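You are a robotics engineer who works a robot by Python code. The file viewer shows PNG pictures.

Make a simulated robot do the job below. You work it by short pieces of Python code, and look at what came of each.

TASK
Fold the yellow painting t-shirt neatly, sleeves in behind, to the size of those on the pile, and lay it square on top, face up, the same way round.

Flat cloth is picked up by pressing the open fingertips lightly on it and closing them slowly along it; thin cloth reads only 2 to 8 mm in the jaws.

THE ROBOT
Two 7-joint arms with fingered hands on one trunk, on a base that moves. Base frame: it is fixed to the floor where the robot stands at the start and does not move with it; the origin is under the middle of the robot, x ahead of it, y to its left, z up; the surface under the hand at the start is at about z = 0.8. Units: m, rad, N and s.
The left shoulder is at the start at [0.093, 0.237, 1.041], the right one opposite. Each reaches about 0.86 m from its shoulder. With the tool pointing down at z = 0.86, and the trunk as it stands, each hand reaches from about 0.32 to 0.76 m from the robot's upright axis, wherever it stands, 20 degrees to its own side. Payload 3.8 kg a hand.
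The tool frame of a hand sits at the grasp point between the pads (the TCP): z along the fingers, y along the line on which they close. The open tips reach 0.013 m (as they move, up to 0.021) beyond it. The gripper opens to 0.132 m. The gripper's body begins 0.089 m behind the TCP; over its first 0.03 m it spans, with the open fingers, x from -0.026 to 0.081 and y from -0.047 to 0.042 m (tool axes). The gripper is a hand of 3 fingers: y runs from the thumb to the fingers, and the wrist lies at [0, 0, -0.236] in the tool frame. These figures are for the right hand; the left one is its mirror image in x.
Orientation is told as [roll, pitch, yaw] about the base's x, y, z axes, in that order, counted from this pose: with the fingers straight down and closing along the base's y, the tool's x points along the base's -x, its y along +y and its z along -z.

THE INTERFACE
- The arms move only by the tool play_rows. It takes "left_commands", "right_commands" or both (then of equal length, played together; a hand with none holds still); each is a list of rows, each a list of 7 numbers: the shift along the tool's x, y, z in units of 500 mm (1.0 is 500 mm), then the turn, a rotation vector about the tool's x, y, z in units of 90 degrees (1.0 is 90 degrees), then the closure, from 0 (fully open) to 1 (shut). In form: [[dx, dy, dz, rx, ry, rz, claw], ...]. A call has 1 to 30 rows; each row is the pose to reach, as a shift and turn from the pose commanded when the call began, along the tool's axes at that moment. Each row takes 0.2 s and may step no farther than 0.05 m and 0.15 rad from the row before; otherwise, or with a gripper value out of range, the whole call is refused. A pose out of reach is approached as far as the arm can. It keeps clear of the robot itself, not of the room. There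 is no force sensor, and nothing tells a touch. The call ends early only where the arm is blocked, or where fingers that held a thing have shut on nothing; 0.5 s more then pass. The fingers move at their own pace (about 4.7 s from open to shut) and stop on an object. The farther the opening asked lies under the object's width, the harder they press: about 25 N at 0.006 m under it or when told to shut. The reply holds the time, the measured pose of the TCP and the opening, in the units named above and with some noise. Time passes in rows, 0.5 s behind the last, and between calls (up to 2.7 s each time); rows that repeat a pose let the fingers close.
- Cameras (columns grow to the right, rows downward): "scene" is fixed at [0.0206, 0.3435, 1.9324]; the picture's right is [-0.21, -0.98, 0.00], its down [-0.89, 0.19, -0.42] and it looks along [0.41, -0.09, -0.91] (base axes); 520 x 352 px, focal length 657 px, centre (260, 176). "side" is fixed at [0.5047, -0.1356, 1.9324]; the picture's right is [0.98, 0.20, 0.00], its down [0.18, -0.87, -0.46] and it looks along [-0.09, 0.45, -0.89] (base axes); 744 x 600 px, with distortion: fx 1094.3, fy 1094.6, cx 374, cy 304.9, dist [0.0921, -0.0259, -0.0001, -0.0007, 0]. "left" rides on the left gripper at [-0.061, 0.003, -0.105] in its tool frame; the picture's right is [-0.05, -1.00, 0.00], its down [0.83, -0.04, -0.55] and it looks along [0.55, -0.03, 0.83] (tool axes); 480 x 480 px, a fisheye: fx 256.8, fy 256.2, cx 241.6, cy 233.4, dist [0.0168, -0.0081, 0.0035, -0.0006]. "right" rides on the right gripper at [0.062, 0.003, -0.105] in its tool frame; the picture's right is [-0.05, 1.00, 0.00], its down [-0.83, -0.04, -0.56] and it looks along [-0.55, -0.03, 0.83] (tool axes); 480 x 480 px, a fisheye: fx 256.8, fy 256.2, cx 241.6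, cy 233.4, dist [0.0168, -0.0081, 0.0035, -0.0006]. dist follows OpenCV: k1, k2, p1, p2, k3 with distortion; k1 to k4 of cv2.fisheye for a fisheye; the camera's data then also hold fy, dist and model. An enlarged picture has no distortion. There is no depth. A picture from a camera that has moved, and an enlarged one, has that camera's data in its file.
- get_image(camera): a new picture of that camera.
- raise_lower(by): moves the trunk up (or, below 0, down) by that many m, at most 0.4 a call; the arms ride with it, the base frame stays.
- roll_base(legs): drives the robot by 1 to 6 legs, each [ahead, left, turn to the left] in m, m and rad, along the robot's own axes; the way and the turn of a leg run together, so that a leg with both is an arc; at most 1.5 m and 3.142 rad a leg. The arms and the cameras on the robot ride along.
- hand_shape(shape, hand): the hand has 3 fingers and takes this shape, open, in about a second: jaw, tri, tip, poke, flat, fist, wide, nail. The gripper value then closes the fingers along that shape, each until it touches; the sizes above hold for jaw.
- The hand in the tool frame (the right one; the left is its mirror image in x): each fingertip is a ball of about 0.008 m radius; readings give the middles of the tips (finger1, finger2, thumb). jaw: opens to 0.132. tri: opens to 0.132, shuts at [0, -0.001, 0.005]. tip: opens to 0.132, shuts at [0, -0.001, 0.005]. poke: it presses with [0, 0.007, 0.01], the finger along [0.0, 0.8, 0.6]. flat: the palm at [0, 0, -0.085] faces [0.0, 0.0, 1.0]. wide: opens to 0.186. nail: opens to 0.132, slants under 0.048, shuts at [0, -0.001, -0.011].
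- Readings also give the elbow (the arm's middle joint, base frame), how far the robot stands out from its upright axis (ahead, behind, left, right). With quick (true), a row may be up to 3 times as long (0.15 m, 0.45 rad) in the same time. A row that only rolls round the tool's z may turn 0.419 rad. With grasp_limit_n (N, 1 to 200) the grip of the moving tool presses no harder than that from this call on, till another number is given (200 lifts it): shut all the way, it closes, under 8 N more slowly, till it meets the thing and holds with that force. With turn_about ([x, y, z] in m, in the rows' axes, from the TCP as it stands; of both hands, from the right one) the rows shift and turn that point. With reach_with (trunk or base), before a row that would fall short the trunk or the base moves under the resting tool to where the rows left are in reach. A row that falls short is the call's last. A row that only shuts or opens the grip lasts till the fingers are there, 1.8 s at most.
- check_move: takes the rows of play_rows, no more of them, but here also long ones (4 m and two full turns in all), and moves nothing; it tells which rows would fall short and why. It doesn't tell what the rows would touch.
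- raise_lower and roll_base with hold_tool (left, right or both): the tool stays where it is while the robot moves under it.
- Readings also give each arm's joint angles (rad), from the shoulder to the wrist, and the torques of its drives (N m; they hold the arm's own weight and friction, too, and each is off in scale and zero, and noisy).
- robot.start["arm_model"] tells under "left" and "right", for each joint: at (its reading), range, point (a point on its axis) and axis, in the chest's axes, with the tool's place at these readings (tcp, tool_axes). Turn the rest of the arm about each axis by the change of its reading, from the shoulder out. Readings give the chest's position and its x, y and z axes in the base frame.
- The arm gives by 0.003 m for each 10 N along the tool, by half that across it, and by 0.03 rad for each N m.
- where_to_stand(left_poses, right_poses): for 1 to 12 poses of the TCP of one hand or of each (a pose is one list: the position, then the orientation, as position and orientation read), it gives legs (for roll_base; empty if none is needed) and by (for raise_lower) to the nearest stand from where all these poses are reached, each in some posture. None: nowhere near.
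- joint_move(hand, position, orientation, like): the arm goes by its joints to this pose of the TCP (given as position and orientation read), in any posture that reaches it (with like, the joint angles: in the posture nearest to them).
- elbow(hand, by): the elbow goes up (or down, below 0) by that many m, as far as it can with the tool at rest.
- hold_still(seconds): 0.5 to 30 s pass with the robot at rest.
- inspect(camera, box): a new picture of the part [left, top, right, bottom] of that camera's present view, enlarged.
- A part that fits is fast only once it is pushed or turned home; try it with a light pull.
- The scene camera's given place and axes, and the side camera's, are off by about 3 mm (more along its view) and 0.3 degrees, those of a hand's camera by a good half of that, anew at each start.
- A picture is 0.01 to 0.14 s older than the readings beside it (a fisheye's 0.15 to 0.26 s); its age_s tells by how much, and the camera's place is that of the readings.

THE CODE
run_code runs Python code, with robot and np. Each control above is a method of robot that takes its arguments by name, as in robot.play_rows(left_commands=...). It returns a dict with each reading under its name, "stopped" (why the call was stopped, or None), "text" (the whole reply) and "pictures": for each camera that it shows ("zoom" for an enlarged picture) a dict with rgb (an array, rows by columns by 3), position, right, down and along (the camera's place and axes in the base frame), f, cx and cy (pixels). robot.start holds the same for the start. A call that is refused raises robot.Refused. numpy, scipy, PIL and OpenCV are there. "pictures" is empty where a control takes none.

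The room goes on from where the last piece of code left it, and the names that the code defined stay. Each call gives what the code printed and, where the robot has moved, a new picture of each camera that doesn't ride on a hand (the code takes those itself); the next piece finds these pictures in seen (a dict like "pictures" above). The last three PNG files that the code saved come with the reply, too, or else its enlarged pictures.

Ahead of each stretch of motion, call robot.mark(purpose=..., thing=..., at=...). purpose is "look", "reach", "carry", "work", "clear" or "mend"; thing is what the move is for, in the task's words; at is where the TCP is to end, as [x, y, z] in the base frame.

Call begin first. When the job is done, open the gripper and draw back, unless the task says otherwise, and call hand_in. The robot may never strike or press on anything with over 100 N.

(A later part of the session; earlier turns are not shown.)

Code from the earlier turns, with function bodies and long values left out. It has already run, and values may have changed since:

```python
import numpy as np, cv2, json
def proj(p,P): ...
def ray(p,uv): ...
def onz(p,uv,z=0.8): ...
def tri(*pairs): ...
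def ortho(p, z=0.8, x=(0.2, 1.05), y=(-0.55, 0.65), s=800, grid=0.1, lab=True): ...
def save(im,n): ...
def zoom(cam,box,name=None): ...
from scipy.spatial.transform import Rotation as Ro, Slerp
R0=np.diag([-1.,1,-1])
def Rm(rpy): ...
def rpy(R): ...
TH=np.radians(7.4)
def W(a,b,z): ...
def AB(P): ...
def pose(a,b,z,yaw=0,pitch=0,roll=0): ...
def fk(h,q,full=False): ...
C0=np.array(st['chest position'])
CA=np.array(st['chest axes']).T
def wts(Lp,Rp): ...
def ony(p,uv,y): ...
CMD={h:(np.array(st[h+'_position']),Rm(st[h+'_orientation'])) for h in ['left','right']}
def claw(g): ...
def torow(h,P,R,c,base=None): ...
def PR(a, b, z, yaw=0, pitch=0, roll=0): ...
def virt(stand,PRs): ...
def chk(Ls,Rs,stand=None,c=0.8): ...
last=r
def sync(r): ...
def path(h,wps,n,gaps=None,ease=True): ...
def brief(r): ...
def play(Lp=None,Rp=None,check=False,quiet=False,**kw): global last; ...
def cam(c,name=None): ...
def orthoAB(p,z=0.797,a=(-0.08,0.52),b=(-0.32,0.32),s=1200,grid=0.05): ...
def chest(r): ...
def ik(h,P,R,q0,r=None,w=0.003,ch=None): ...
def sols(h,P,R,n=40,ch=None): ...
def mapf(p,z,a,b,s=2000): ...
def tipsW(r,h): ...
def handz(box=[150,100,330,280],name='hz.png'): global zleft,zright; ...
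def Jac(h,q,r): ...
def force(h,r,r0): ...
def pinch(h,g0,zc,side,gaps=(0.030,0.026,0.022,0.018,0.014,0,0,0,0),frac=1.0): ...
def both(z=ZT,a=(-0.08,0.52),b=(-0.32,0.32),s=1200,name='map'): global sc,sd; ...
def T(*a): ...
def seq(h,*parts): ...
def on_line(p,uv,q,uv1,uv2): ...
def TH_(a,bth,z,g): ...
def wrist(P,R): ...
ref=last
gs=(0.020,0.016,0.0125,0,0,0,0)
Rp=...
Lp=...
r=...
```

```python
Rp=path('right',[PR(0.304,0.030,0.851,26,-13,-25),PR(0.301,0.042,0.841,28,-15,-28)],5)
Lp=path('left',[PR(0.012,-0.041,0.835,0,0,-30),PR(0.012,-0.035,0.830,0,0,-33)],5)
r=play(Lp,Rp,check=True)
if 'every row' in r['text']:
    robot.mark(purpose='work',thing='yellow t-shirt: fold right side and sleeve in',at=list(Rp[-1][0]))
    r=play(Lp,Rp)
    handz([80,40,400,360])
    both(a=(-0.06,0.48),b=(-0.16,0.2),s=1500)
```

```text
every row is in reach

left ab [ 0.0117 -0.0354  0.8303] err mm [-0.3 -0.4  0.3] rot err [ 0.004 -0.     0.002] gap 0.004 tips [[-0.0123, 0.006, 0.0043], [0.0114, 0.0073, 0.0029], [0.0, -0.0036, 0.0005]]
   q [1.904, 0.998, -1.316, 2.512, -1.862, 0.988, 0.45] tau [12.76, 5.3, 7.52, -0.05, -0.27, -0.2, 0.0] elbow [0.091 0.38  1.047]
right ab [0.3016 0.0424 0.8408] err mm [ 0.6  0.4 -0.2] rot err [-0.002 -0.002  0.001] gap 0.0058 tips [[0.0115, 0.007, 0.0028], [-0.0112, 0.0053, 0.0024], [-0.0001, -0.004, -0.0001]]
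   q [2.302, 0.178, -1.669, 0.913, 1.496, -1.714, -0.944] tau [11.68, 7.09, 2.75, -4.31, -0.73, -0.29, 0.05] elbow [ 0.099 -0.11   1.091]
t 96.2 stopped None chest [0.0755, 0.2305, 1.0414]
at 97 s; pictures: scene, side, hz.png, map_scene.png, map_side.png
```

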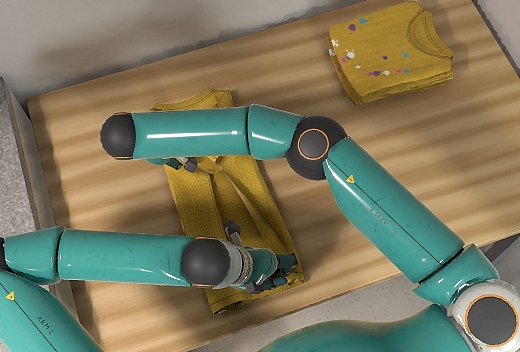

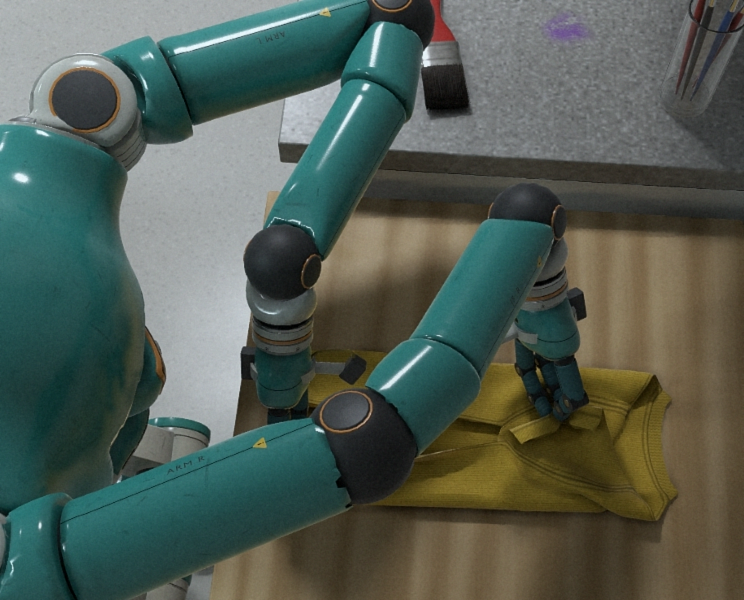

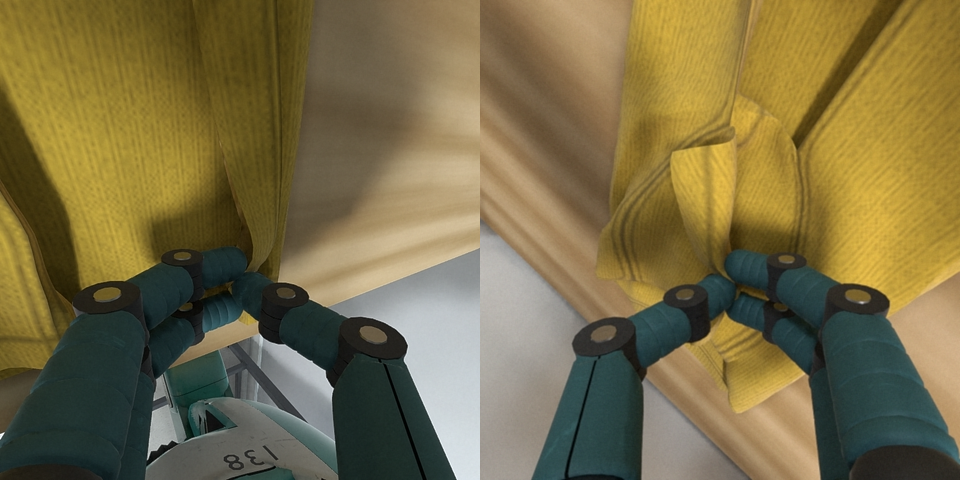

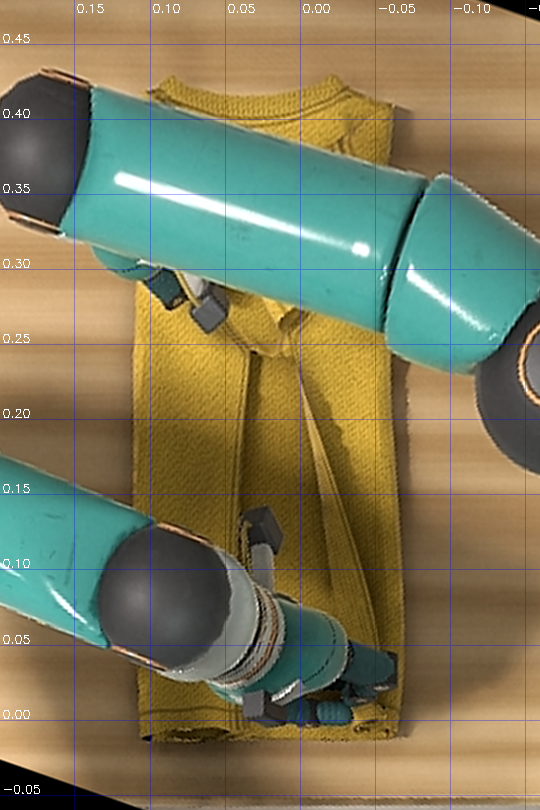

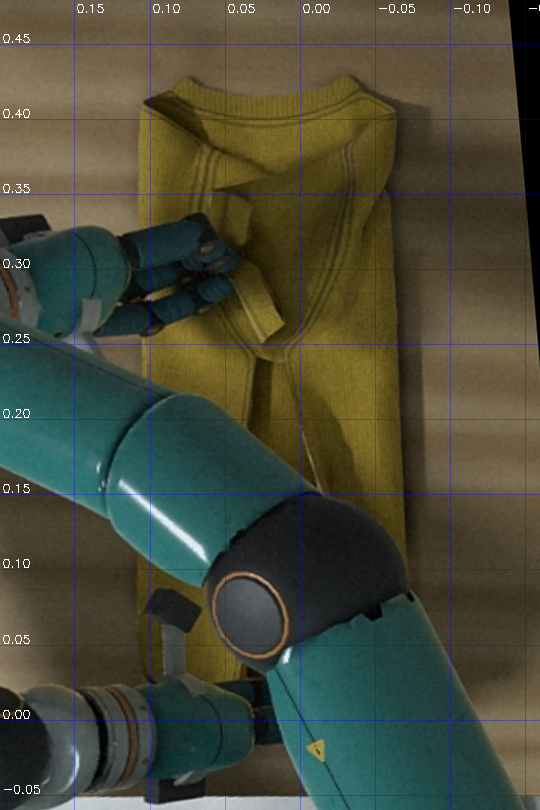

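```python
Rp=seq('right',lambda:path('right',[PR(0.294,0.056,0.844,28,-12,-20)],6,0.028,ease=False),lambda:path('right',[PR(0.288,0.066,0.866,26,-9,-13),PR(0.275,0.055,0.890,22,-5,-5)],6))
Lp=seq('left',lambda:path('left',[PR(0.012,-0.020,0.833,0,0,-20)],6,0.028,ease=False),lambda:path('left',[PR(0.012,-0.008,0.856,0,0,-11),PR(0.02,-0.012,0.880,0,0,-3)],6))
r=play(Lp,Rp,check=True)
if 'every row' in r['text']:
    robot.mark(purpose='clear',thing='yellow t-shirt: let go of the right flap',at=list(Rp[-1][0]))
    r=play(Lp,Rp)
    handz([80,60,400,380])
    both(a=(-0.06,0.48),b=(-0.16,0.2),s=1500)
```

```text
every row is in reach

left ab [ 0.0194 -0.0121  0.8803] err mm [-0.6 -0.1  0.3] rot err [-0.003 -0.005 -0.004] gap 0.0279 tips [[-0.0121, 0.0224, 0.0055], [0.0124, 0.0217, 0.0053], [-0.0001, -0.0235, 0.0047]]
   q [2.255, 0.763, -1.309, 2.258, -1.351, 1.436, 0.415] tau [13.55, 4.71, 7.72, -1.27, -0.23, 0.05, 0.05] elbow [0.112 0.285 1.135]
right ab [0.2747 0.0554 0.8902] err mm [-0.3  0.4  0.2] rot err [ 0.004 -0.005  0.   ] gap 0.0286 tips [[0.012, 0.0224, 0.0053], [-0.0126, 0.0219, 0.0049], [0.0, -0.0224, 0.0038]]
   q [2.285, 0.449, -1.429, 1.157, 1.682, -1.614, -0.763] tau [12.0, 5.37, 4.26, -3.84, -0.27, -0.12, -0.03] elbow [ 0.118 -0.192  1.118]
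t 100.2 stopped None chest [0.0751, 0.2305, 1.0434]
at 100 s; pictures: scene, side, hz.png, map_scene.png, map_side.png
```

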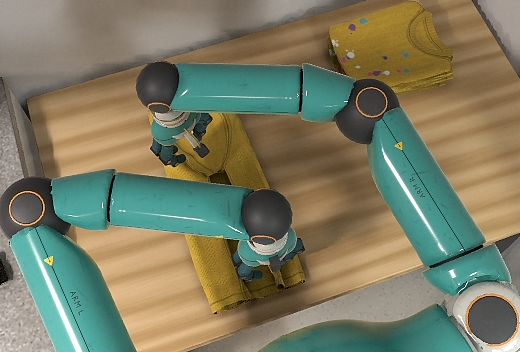

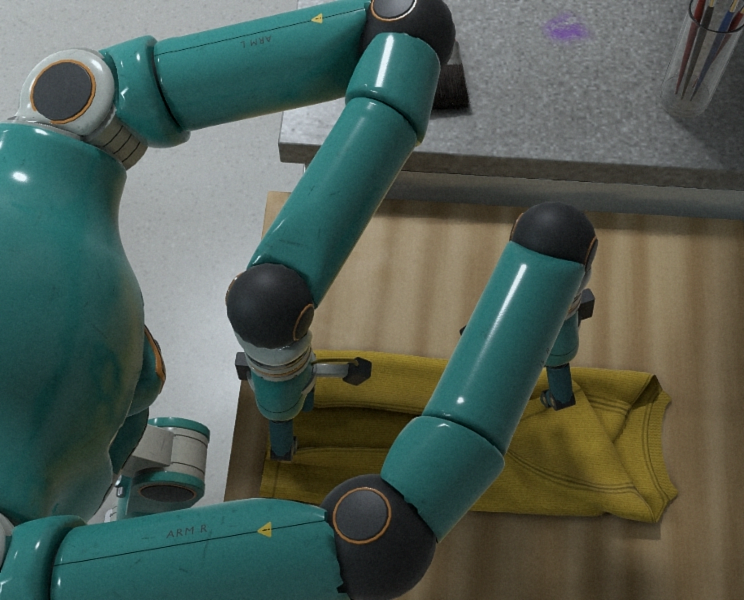

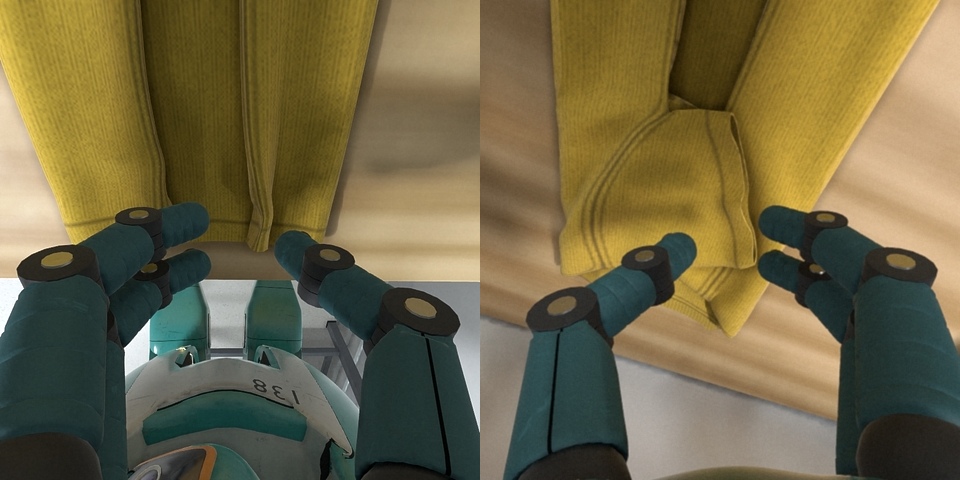

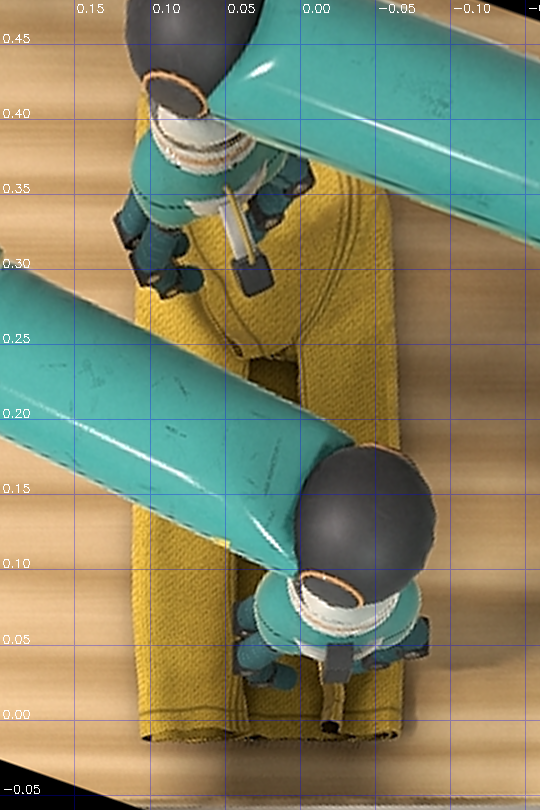

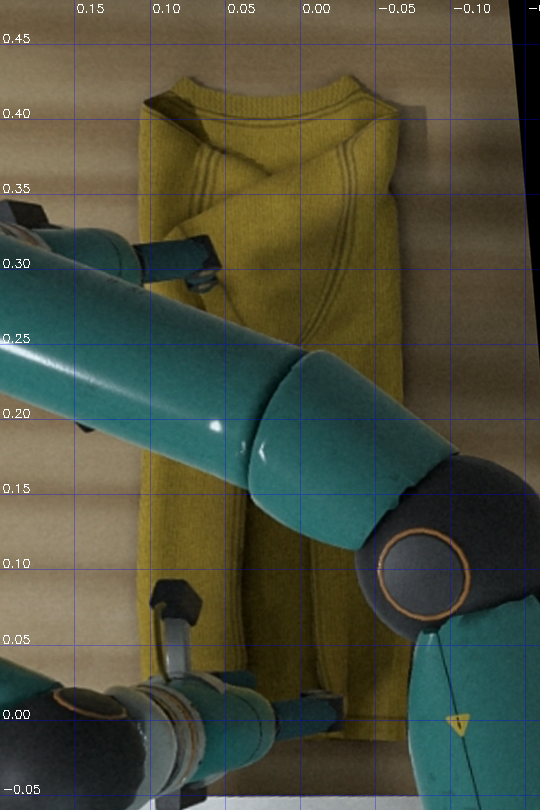

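```python
Rp=path('right',[PR(0.30,-0.03,0.90,-15,-2,2),PR(0.36,-0.055,0.895,-62,-4,5),PR(0.393,-0.050,0.868,-90,-3,5)],20,0.028)
Lp=path('left',[PR(0.06,0.07,0.90,18,0,-4),PR(0.20,0.14,0.905,48,-2,-5),PR(0.34,0.11,0.895,78,-3,-5),PR(0.395,0.090,0.868,90,-3,-5)],20,0.028)
print([round(float(np.linalg.norm(wrist(l[0],l[1])-wrist(r_[0],r_[1]))),2) for l,r_ in zip(Lp,Rp)])
r=play(Lp,Rp,check=True)
def chk2(Ls,Rs,pre=None):
    Lp_=[(P,R,0.8) for P,R in Ls];Rp_=[(P,R,0.8) for P,R in Rs]
    if pre: Lp_=pre[0]+Lp_;Rp_=pre[1]+Rp_
    return play(Lp_,Rp_,check=True)
pre=(Lp[1::2],Rp[1::2])
r=chk2([PR(0.395,0.09,0.817,90,0,-5),PR(0.30,0.09,0.93,90,-8,-5),PR(0.21,0.09,1.0,90,-15,-5)],[PR(0.393,-0.05,0.817,-90,0,5),PR(0.30,-0.05,0.93,-90,-8,5),PR(0.21,-0.05,1.0,-90,-15,5)],pre)
for pt in [0,-15,-30]:
    print(pt);r=chk2([PR(0.21,0.09,1.0,90,-15,-5),PR(0.12,0.09,0.92,90,pt,-8),PR(0.025,0.09,0.84,90,pt,-12)],[PR(0.21,-0.05,1.0,-90,-15,5),PR(0.12,-0.05,0.92,-90,pt,8),PR(0.025,-0.05,0.84,-90,pt,12)],pre)
```

```text
[0.24, 0.23, 0.23, 0.22, 0.23, 0.23, 0.24, 0.24, 0.25, 0.25, 0.25, 0.24, 0.23, 0.23, 0.22, 0.21, 0.2, 0.19, 0.19, 0.18]
every row is in reach

every row is in reach

0
left hand would fall short: row 13 (row 13: joint 4 at its end (1 is at the shoulder); short by 0.008 m and 0.0 rad; another posture of the arm reaches the last pose; with reach_with the robot looks for a place from which the rows are in reach)

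-15
left hand would fall short: row 13 (row 13: joint 4 at its end (1 is at the shoulder); short by 0.078 m and 0.035 rad; the last pose is in reach with the trunk moved by -0.15 m; with reach_with the robot looks for a place from which the rows are in reach)
right hand would fall short: row 13 (row 13: joint 4 at its end (1 is at the shoulder); short by 0.05 m and 0.035 rad; the last pose is in reach with the trunk moved by 0.1 m; with reach_with the robot looks for a place from which the rows are in reach)

-30
left hand would fall short: row 12, 13 (row 12: joint 4 at its end (1 is at the shoulder); short by 0.009 m and 0.017 rad; the last pose is in reach with the trunk moved by -0.2 m; with reach_with the robot looks for a place from which the rows are in reach)
right hand would fall short: row 13 (row 13: joint 4 at its end (1 is at the shoulder); short by 0.108 m and 0.07 rad; the last pose is in reach with the trunk moved by -0.25 m; with reach_with the robot looks for a place from which the rows are in reach)
at 100 s; pictures: scene, side
```

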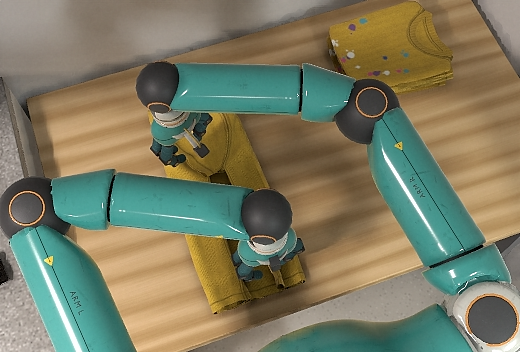

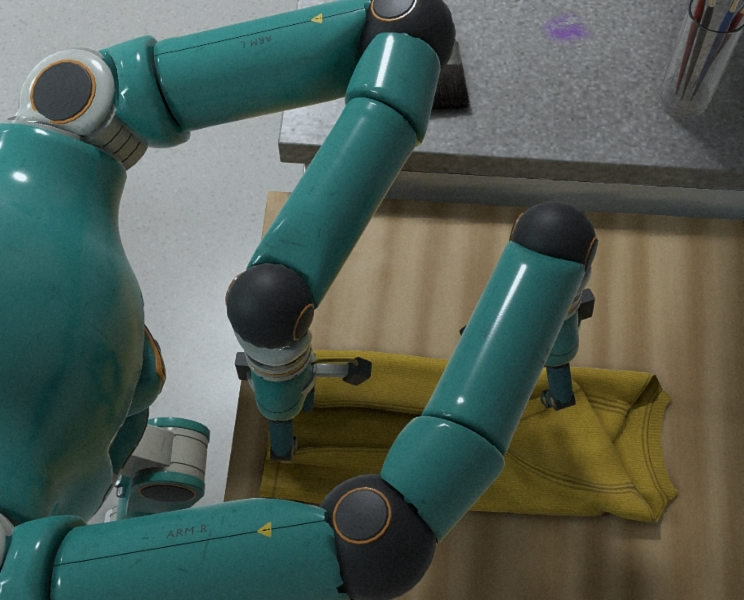

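```python
robot.mark(purpose='reach',thing='yellow t-shirt: both shoulders',at=list(Lp[-1][0]))
r=play(Lp,Rp)
pl=cam('left');pr=cam('right')
save(np.hstack([orthoAB(pl,0.805,a=(0.3,0.46),b=(-0.1,0.14),s=2200,grid=0.02),orthoAB(pr,0.805,a=(0.3,0.46),b=(-0.1,0.14),s=2200,grid=0.02)]),'o.png')
handz([130,80,350,300])
sc=zoom('scene',[130,70,330,325]);sd=cam('side')
save(np.hstack([orthoAB(sc,0.805,a=(-0.06,0.48),b=(-0.12,0.16),s=1500),orthoAB(sd,0.805,a=(-0.06,0.48),b=(-0.12,0.16),s=1500)]),'m.png')
```

```text
left ab [0.395  0.0898 0.8677] err mm [-0.  -0.2 -0.3] rot err [ 0.002  0.002 -0.005] gap 0.0279 tips [[-0.0121, 0.0224, 0.0055], [0.0124, 0.0217, 0.0053], [-0.0001, -0.0235, 0.0047]]
   q [2.147, 0.654, -1.422, 0.81, -1.382, 1.508, 0.616] tau [20.75, 8.15, 6.34, -0.89, -0.17, -0.01, 0.09] elbow [0.124 0.259 1.09 ]
right ab [ 0.3934 -0.0498  0.8678] err mm [ 0.4  0.2 -0.2] rot err [-0.003 -0.    -0.003] gap 0.0286 tips [[0.012, 0.0224, 0.0053], [-0.0126, 0.0219, 0.0049], [0.0, -0.0224, 0.0038]]
   q [2.178, 0.529, -1.44, 0.703, 1.77, -1.506, 0.651] tau [13.33, 6.08, 2.77, -2.44, -0.16, 0.17, 0.09] elbow [ 0.126 -0.225  1.09 ]
t 104.6 stopped None chest [0.0753, 0.2304, 1.0441]
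at 105 s; pictures: scene, side, o.png, hz.png, m.png
```

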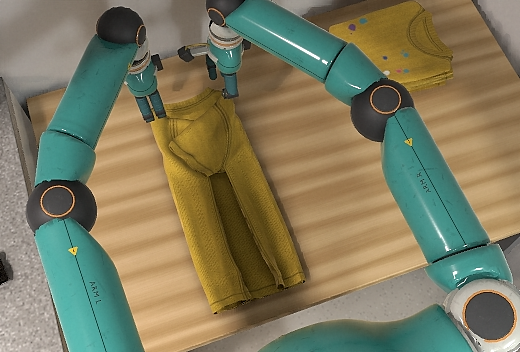

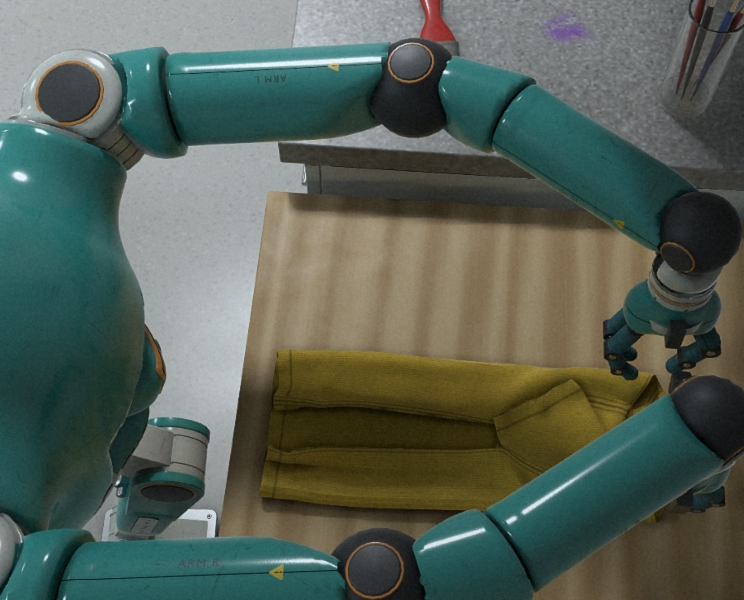

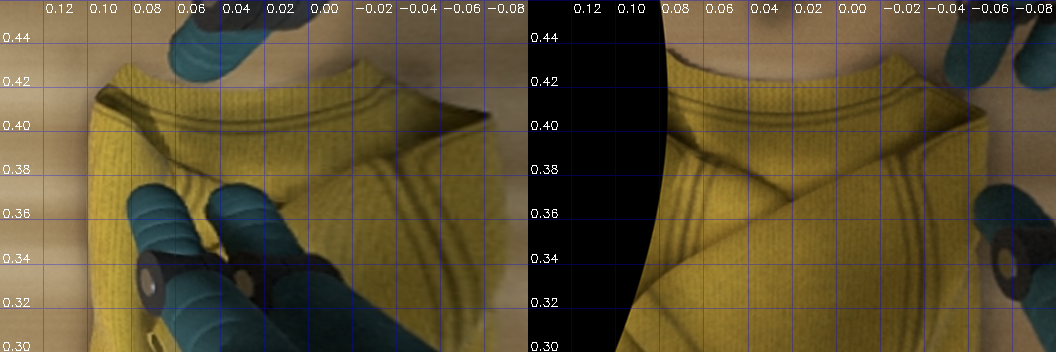

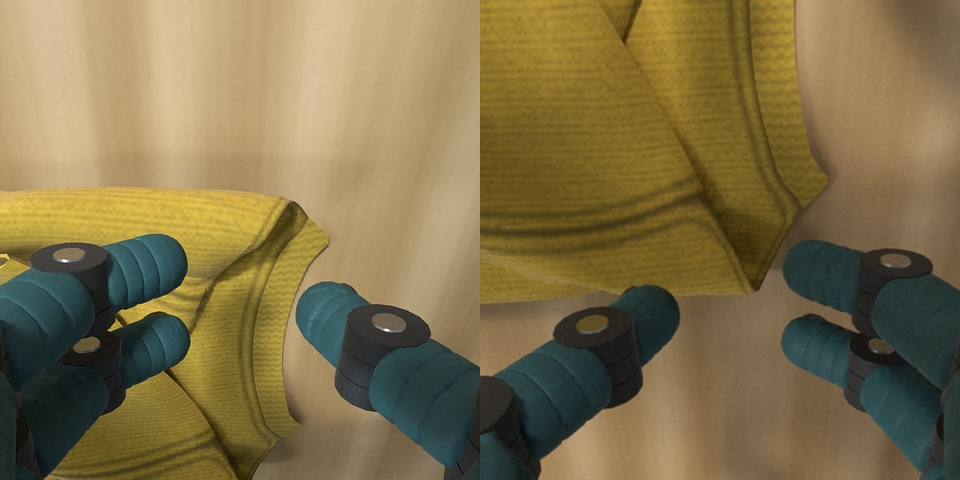

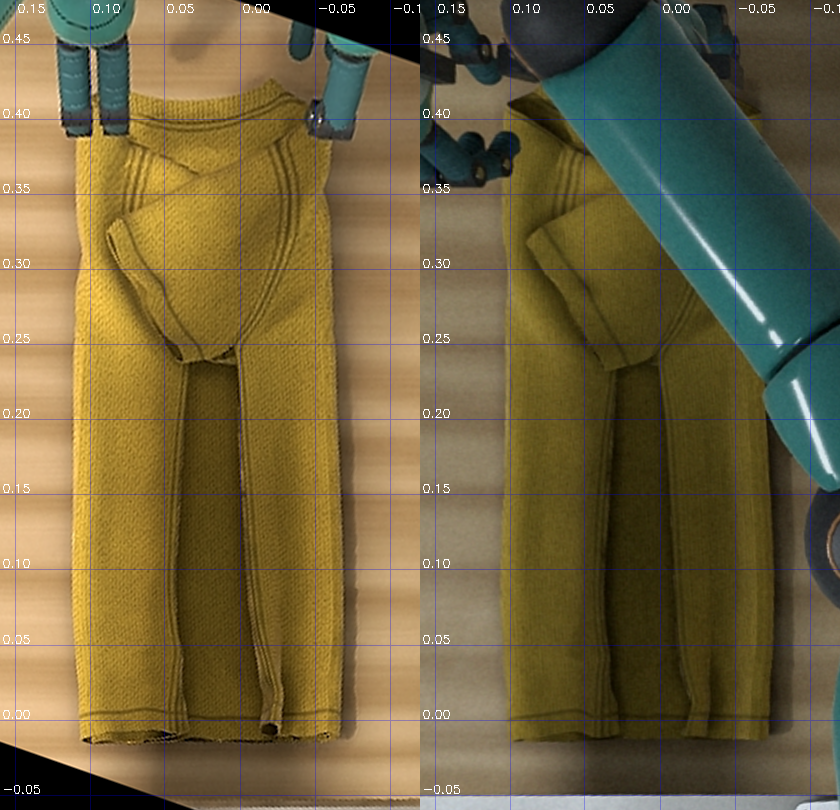

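```python
ref=last
Lp=path('left',[PR(0.399,0.085,0.835,90,0,-5),PR(0.399,0.085,0.8145,90,0,-5)],7,0.023);Rp=path('right',[PR(0.394,-0.049,0.835,-90,0,5),PR(0.394,-0.049,0.818,-90,0,5)],7,0.023)
r=play(Lp,Rp,check=True)
if 'every row' in r['text']:
    robot.mark(purpose='reach',thing='yellow t-shirt: both shoulders',at=list(Lp[-1][0]))
    r=play(Lp,Rp);print(force('left',r,ref),force('right',r,ref))
    handz()
```

```text
every row is in reach

left ab [0.3984 0.085  0.8157] err mm [-0.6  0.   1.2] rot err [ 0.004 -0.005 -0.002] gap 0.0227 tips [[-0.0124, 0.0199, 0.0049], [0.0121, 0.0182, 0.0056], [0.0007, -0.0214, 0.0035]]
   q [2.079, 0.552, -1.433, 0.646, -1.382, 1.484, 0.536] tau [20.57, 8.15, 4.98, -0.93, -0.16, 0.08, 0.01] elbow [0.127 0.233 1.06 ]
right ab [ 0.3943 -0.0488  0.8203] err mm [0.3 0.2 2.3] rot err [ 0.004 -0.004 -0.001] gap 0.0229 tips [[0.0125, 0.019, 0.0054], [-0.0123, 0.019, 0.0052], [-0.0002, -0.0197, 0.0041]]
   q [2.105, 0.445, -1.422, 0.557, 1.758, -1.491, 0.562] tau [11.55, 4.77, 1.59, -2.78, -0.22, 0.02, -0.01] elbow [ 0.126 -0.205  1.06 ]
t 106.5 stopped None chest [0.0745, 0.2305, 1.0443]
[ 0.4 -0.7  0.6] [-0.2 -0.5  3.6]
at 106 s; pictures: scene, side, hz.png
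```

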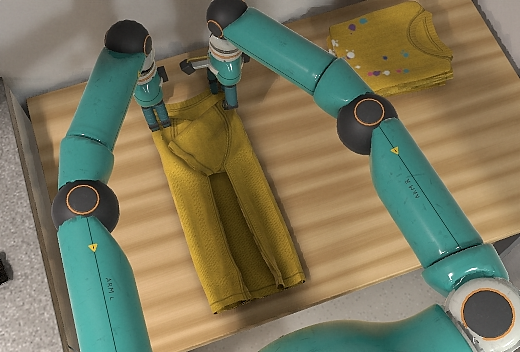

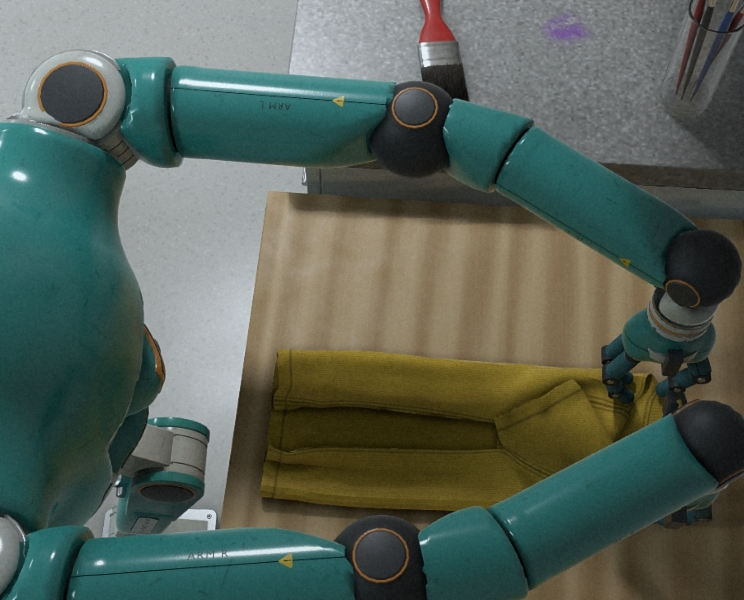

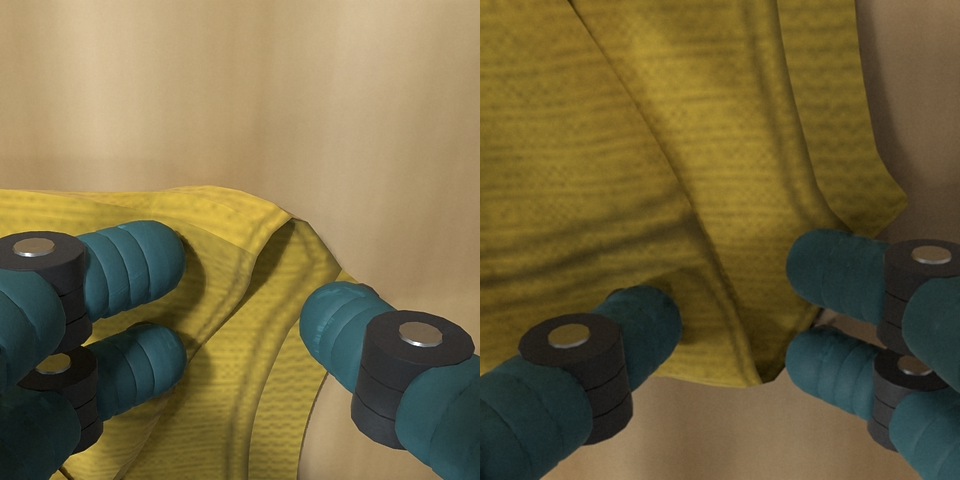

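```python
robot.mark(purpose='work',thing='yellow t-shirt: pinch both shoulders',at=list(CMD['left'][0]))
gs=(0.023,0.019,0.0155,0.0125,0,0,0,0)
Lp=pinch('left',0.023,0.8118,+1,gaps=gs,frac=1.0);Rp=pinch('right',0.023,0.8162,-1,gaps=gs,frac=1.0)
r=play(Lp,Rp);print(force('left',r,ref),force('right',r,ref))
handz()
```

```text
left ab [0.3892 0.0852 0.8142] err mm [-0.3  0.2  2.4] rot err [-0.003 -0.003 -0.002] gap 0.0 tips [[-0.0117, 0.0019, 0.0038], [0.0125, 0.0047, 0.0042], [-0.0006, -0.0032, 0.002]]
   q [2.07, 0.607, -1.429, 0.763, -1.382, 1.468, 0.595] tau [19.28, 6.12, 5.44, -0.77, 0.06, 0.2, 0.01] elbow [0.127 0.251 1.061]
right ab [ 0.3855 -0.049   0.8167] err mm [1.  0.  0.5] rot err [ 0.003 -0.007 -0.001] gap 0.0029 tips [[0.0117, 0.0021, 0.0018], [-0.0117, 0.0001, 0.0012], [-0.0005, 0.0012, -0.0017]]
   q [2.114, 0.506, -1.485, 0.693, 1.808, -1.452, 0.63] tau [12.41, 4.72, 2.66, -2.92, 0.03, 0.02, 0.04] elbow [ 0.128 -0.223  1.065]
t 108.6 stopped None chest [0.0749, 0.2305, 1.0435]
[0.4 1.7 3.4] [-0.4 -1.3  2.1]
at 109 s; pictures: scene, side, hz.png
```

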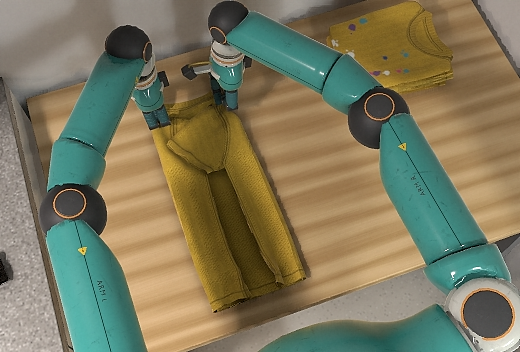

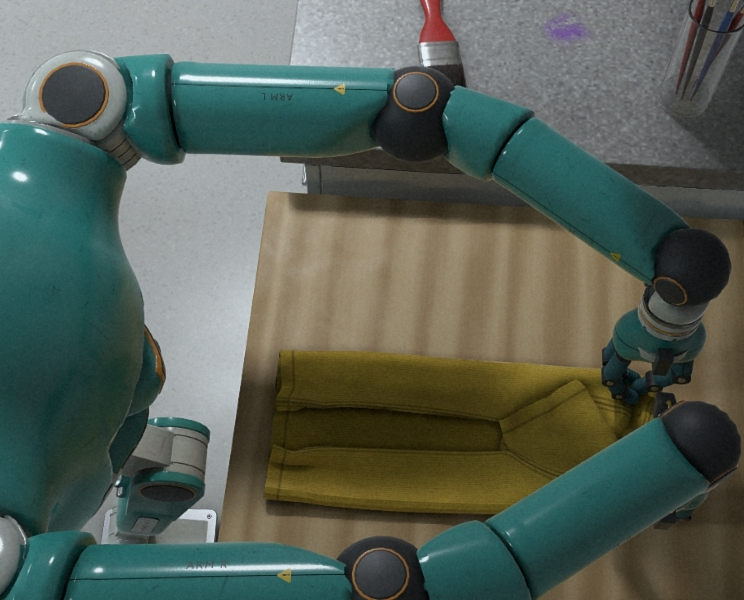

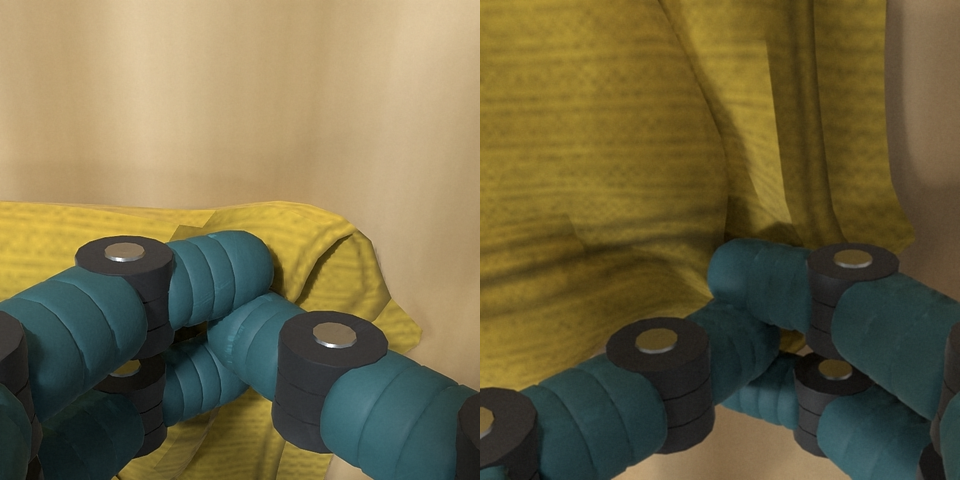

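```python
Lp=path('left',[PR(0.385,0.085,0.832,90,-1,-5),PR(0.368,0.085,0.860,90,-4,-5)],6);Rp=path('right',[PR(0.380,-0.049,0.836,-90,-1,5),PR(0.363,-0.049,0.864,-90,-4,5)],6)
robot.mark(purpose='work',thing='yellow t-shirt: fold in half',at=list(Lp[-1][0]))
r=play(Lp,Rp)
handz([100,60,380,340])
zs1=zoom('scene',[130,70,280,190],'zs1.png')
```

```text
left ab [0.3672 0.0847 0.8605] err mm [-0.8 -0.3  0.5] rot err [-0.001 -0.002  0.   ] gap 0.0 tips [[-0.0119, 0.0032, 0.0049], [0.0123, 0.0043, 0.0063], [-0.0002, -0.0018, 0.0026]]
   q [2.126, 0.764, -1.419, 1.082, -1.407, 1.456, 0.784] tau [20.45, 7.02, 8.27, -1.2, -0.03, 0.07, 0.01] elbow [0.118 0.294 1.091]
right ab [ 0.3634 -0.0493  0.8648] err mm [ 0.4 -0.3  0.8] rot err [-0.001 -0.    -0.   ] gap 0.0 tips [[0.0121, 0.0025, 0.003], [-0.0122, 0.0001, 0.0022], [-0.0003, 0.0017, -0.0015]]
   q [2.175, 0.667, -1.464, 1.021, 1.768, -1.445, 0.827] tau [12.76, 4.59, 4.36, -3.33, 0.03, 0.0, 0.1] elbow [ 0.123 -0.268  1.098]
t 110.2 stopped stopped in row 6 (right hand): the held thing left the tool; the commanded pose is now the measured one chest [0.0751, 0.2307, 1.0434]
STOPPED time: 110.2
left_position: [0.6687, 0.3973, 0.8605]
left_orientation: [-0.072, 0.089, 1.7]
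left_finger_gap: 0.0
left_shape: jaw
left_fingertips: [[-0.0119, 0.0032, 0.0049], [0.0123, 0.0043, 0.0063], [-0.0002, -0.0018, 0.0026]]
left_joint angles: [2.126, 0.764, -1.419, 1.082, -1.407, 1.456, 0.784]
left_joint torques: [20.45, 7.02, 8.27, -1.2, -0.03, 0.07, 0.01]
left_elbow: [0.395, 0.573, 1.0911]
right_position: [0.6822, 0.2639, 0.8648]
right_orientation: [0.07, 0.086, -1.442]
right_finger_gap: 0.0
right_shape: jaw
right_fingertips: [[0.0121, 0.0025, 0.003], [-0.0122, 0.0001, 0.0022], [-0.0003,
at 111 s; pictures: scene, side, hz.png, zs1.png
```

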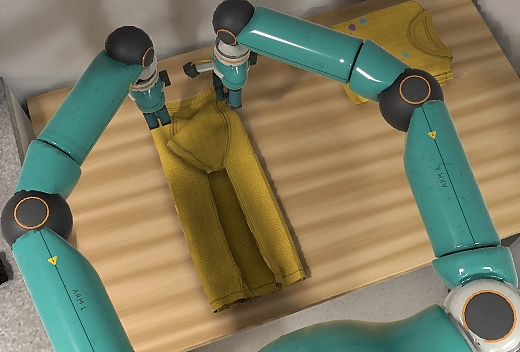

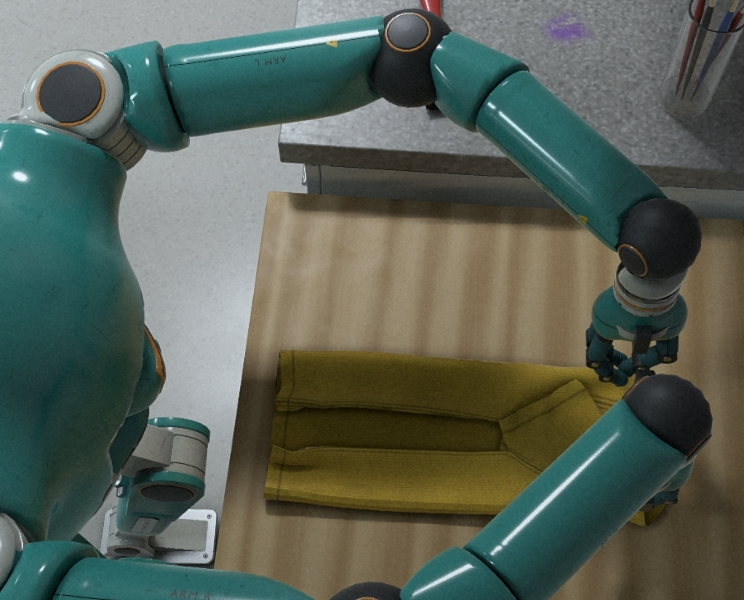

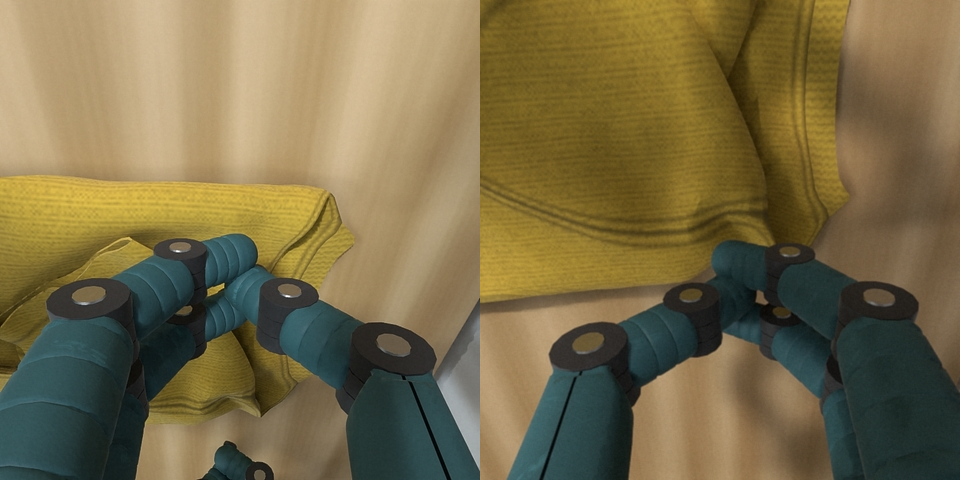

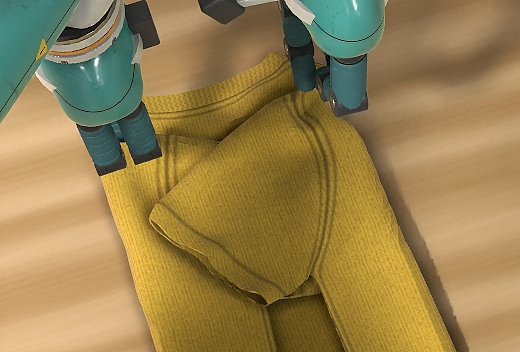

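```python
sync(last)
def chest_at(a,b,hd):
    Rz=Ro.from_euler('z',TH+np.radians(hd)).as_matrix();return W(a,b,0)+Rz@C0,Rz@CA
def PS(a,b,z,yaw,pitch,splay):
    # yaw, then splay about the shirt's long axis, then pitch about its cross axis
    R=Ro.from_euler('z',TH).as_matrix()@Ro.from_euler('y',pitch,degrees=True).as_matrix()@Ro.from_euler('x',splay,degrees=True).as_matrix()@Ro.from_euler('z',yaw,degrees=True).as_matrix()@R0
    return W(a,b,z),R
print('robot at',AB(list(last['robot x, y, heading'][:2])+[0]))
def follow(h,poses,q0,sub=6):
    q=np.array(q0);prev=None
    for (P,R),ch in poses:
        if prev is None: steps=[(P,R,ch)]*3
        else:
            sl_=Slerp([0,1],Ro.from_matrix([prev[1],R]))
            steps=[(prev[0]+(P-prev[0])*t,sl_(t).as_matrix(),(prev[2][0]+(ch[0]-prev[2][0])*t,ch[1])) for t in np.arange(1,sub+1)/sub]
        for P_,R_,c_ in steps: q,e,el=ik(h,P_,R_,q,ch=c_)
        print(h,AB(P).round(3),'e %.4f'%e,q.round(2),'el',AB(el).round(2));prev=(P,R,ch)
near=chest_at(-0.293,-0.004,0.2);back=chest_at(-0.48,-0.004,0.2)
def plan(b,yaw,sp): return [(PS(0.385,b,0.817,yaw,0,sp),near),(PS(0.30,b,0.91,yaw,-30,sp),near),(PS(0.22,b,0.98,yaw,-55,sp),near),(PS(0.22,b,0.98,yaw,-55,sp),back),(PS(0.12,b,0.935,yaw,-75,sp),back),(PS(0.045,b,0.865,yaw,-85,sp),back),(PS(0.03,b,0.87,yaw,-40,sp),back),(PS(0.02,b,0.82,yaw,-5,sp),back)]
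ql=np.array(last['left_joint angles']);ql[6]-=1.57
follow('left',plan(0.088,0,-10),ql)
qr=np.array(last['right_joint angles']);q_=qr.copy();q_[6]-=1.57
follow('right',plan(-0.048,0,10),q_)
q_=qr.copy();q_[6]+=1.57
follow('right',plan(-0.048,180,10),q_)
```

```text
robot at [-0.29278284 -0.00422606  0.        ]
left [0.385 0.088 0.817] e 0.0000 [ 2.04  0.66 -1.38  0.82 -1.35  1.44 -0.99] el [0.12 0.27 1.06]
left [0.3   0.088 0.91 ] e 0.0000 [ 2.12  1.14 -1.37  1.94 -1.83  1.22 -0.26] el [0.07 0.4  1.12]
left [0.22  0.088 0.98 ] e 0.0000 [ 2.19  1.25 -1.33  2.48 -2.27  1.45  0.17] el [0.04 0.43 1.14]
left [0.22  0.088 0.98 ] e 0.0000 [ 2.13  1.1  -1.39  1.8  -2.26  1.06 -0.23] el [-0.11  0.39  1.12]
left [0.12  0.088 0.935] e 0.0173 [ 2.84  0.66 -2.57  2.28 -2.86  1.24  1.17] el [-0.14  0.24  1.27]
left [0.045 0.088 0.865] e 0.0223 [ 2.55  0.33 -2.57  2.38 -2.86  1.89  1.41] el [-0.09  0.15  1.17]
left [0.03  0.088 0.87 ] e 0.0000 [ 2.89  0.9  -2.47  2.36 -2.4   0.73  0.78] el [-0.17  0.31  1.28]
left [0.02  0.088 0.82 ] e 0.0000 [ 2.66  0.96 -2.28  1.93 -1.09  0.7  -0.48] el [-0.13  0.33  1.23]
right [ 0.385 -0.048  0.817] e 0.0000 [ 2.08  0.55 -1.42  0.72  1.82 -1.43 -0.96] el [ 0.13 -0.24  1.06]
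right [ 0.3   -0.048  0.91 ] e 0.0000 [ 2.21  1.02 -1.45  1.88  1.31 -1.21 -0.17] el [ 0.09 -0.37  1.13]
right [ 0.22  -0.048  0.98 ] e 0.0000 [ 2.31  1.08 -1.44  2.41  0.88 -1.49  0.29] el [ 0.07 -0.38  1.16]
right [ 0.22  -0.048  0.98 ] e 0.0000 [ 2.23  0.98 -1.49  1.75  0.88 -1.07 -0.13] el [-0.1  -0.36  1.13]
right [ 0.12  -0.048  0.935] e 0.0000 [ 2.03  0.99 -1.58  2.25  0.16 -1.47  0.3 ] el [-0.09 -0.38  1.08]
right [ 0.045 -0.048  0.865] e 0.0000 [ 1.83  0.82 -1.8   2.35 -0.33 -1.82  0.38] el [-0.08 -0.35  1.  ]
right [ 0.03  -0.048  0.87 ] e 0.0000 [ 2.    1.02 -1.36  2.32  0.89 -1.43  0.2 ] el [-0.1  -0.39  1.08]
right [ 0.02  -0.048  0.82 ] e 0.0000 [ 1.94  0.96 -1.28  1.89  1.55 -1.36 -0.21] el [-0.09 -0.37  1.06]
right [ 0.385 -0.048  0.817] e 0.0000 [ 2.08  0.55 -1.42  0.72  1.82 -1.43  2.18] el [ 0.13 -0.24  1.06]
right [ 0.3   -0.048  0.91 ] e 0.0000 [ 2.21  1.02 -1.45  1.88  1.31 -1.21  2.97] el [ 0.09 -0.37  1.13]
right [ 0.22  -0.048  0.98 ] e 0.0000 [ 1.72  0.81 -0.76  2.4   0.68 -1.92  3.  ] el [ 0.1  -0.35  0.99]
right [ 0.22  -0.048  0.98 ] e 0.0000 [ 1.76  0.79 -0.79  1.74  0.64 -1.42  2.63] el [-0.08 -0.34  1.  ]
right [ 0.12  -0.048  0.935] e 0.0000 [ 1.49  0.84 -0.95  2.24  0.02 -1.52  2.91] el [-0.12 -0.38  0.93]
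right [ 0.045 -0.048  0.865] e 0.0000 [ 1.25  0.78 -1.2   2.34 -0.55 -1.57  3.  ] el [-0.16 -0.39  0.86]
right [ 0.03  -0.048  0.87 ] e 0.0000 [ 1.43  0.69 -0.68  2.3   0.63 -1.89  2.87] el [-0.12 -0.35  0.9 ]
right [ 0.02  -0.048  0.82 ] e 0.0000 [ 1.44  0.58 -0.53  1.87  1.11 -1.99  2.78] el [-0.11 -0.32  0.89]
at 111 s; pictures: none, as the robot has not moved
```

```python
pl=cam('left');pr=cam('right')
save(np.hstack([orthoAB(pl,0.808,a=(0.33,0.46),b=(0.03,0.13),s=4500,grid=0.01),orthoAB(pr,0.810,a=(0.33,0.46),b=(-0.09,0.01),s=4500,grid=0.01)]),'o.png')
r=chk2([PR(0.38,0.083,0.85,90,2,-4),PR(0.394,0.083,0.812,90,5,-4)],[PR(0.38,-0.043,0.85,-90,1,6),PR(0.390,-0.043,0.816,-90,3,6)])
```

```text
every row is in reach
at 111 s; pictures: scene, side, o.png
```

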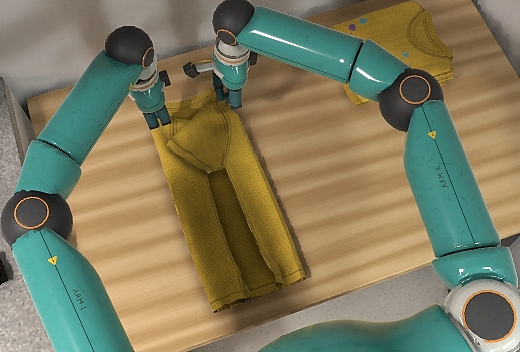

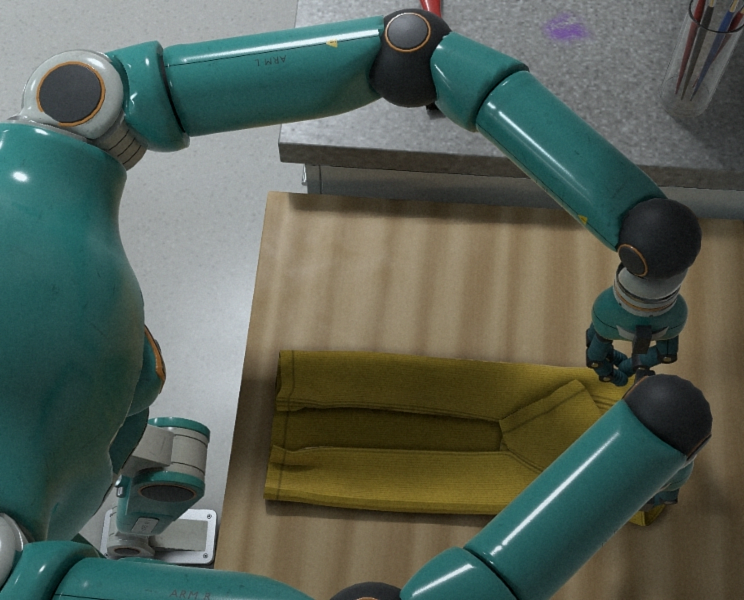

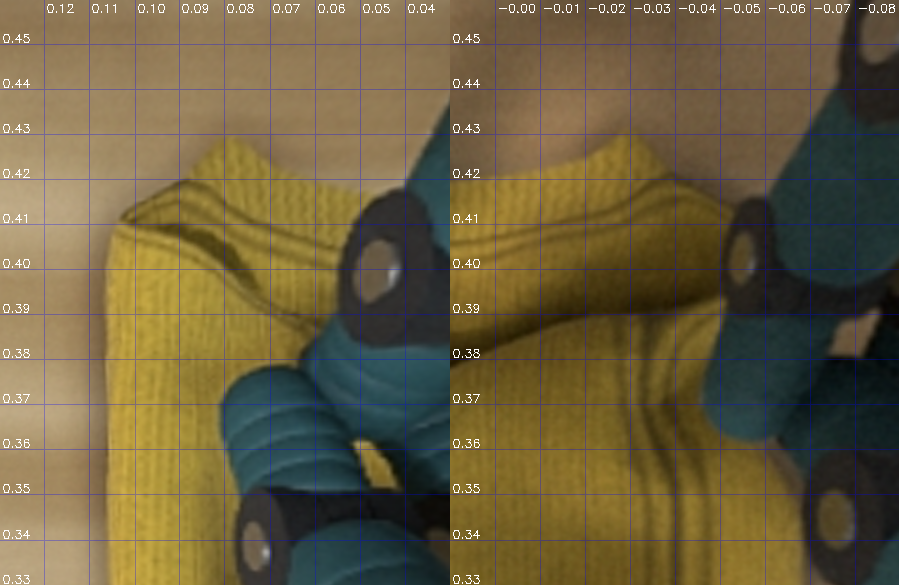

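```python
ref=last
Lp=path('left',[PR(0.386,0.084,0.850,90,2,-4),PR(0.392,0.084,0.830,90,5,-4),PR(0.392,0.084,0.8105,90,5,-4)],11,0.034)
Rp=path('right',[PR(0.378,-0.045,0.855,-90,1,6),PR(0.383,-0.044,0.835,-90,3,6),PR(0.383,-0.044,0.8148,-90,3,6)],11,0.034)
r=play(Lp,Rp,check=True)
if 'every row' in r['text']:
    robot.mark(purpose='mend',thing='yellow t-shirt: pinch both shoulders again',at=list(Lp[-1][0]))
    r=play(Lp,Rp);print(force('left',r,ref),force('right',r,ref))
    print([AB(t).round(4) for t in tipsW(r,'left')],[AB(t).round(4) for t in tipsW(r,'right')])
    handz()
```

```text
every row is in reach

left ab [0.3916 0.0841 0.8126] err mm [-0.4  0.1  2.1] rot err [-0.003 -0.004  0.004] gap 0.0355 tips [[-0.0119, 0.0251, 0.0053], [0.0128, 0.025, 0.0043], [-0.0005, -0.0271, 0.0046]]
   q [2.094, 0.391, -1.429, 0.314, -1.356, 1.599, 0.37] tau [19.32, 7.58, 2.43, -0.69, -0.17, 0.17, 0.08] elbow [0.124 0.182 1.051]
right ab [ 0.3842 -0.0436  0.8201] err mm [1.2 0.4 5.3] rot err [ 0.001 -0.008 -0.004] gap 0.0355 tips [[0.0119, 0.0252, 0.0051], [-0.0117, 0.0243, 0.0052], [-0.0006, -0.0273, 0.0035]]
   q [2.11, 0.422, -1.431, 0.513, 1.803, -1.527, 0.541] tau [9.39, 3.67, 0.69, -1.07, 0.29, -0.21, 0.12] elbow [ 0.125 -0.198  1.059]
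t 113.3 stopped None chest [0.0742, 0.2305, 1.0437]
[ 0.9 -3.4  2.4] [3.5 1.2 5.5]
[array([0.3661, 0.0956, 0.8086]), array([0.3664, 0.071 , 0.8114]), array([0.4182, 0.0842, 0.8057])] [array([ 0.4092, -0.0312,  0.8152]), array([ 0.4082, -0.0547,  0.8126]), array([ 0.3568, -0.0439,  0.8178])]
at 113 s; pictures: scene, side, hz.png
```

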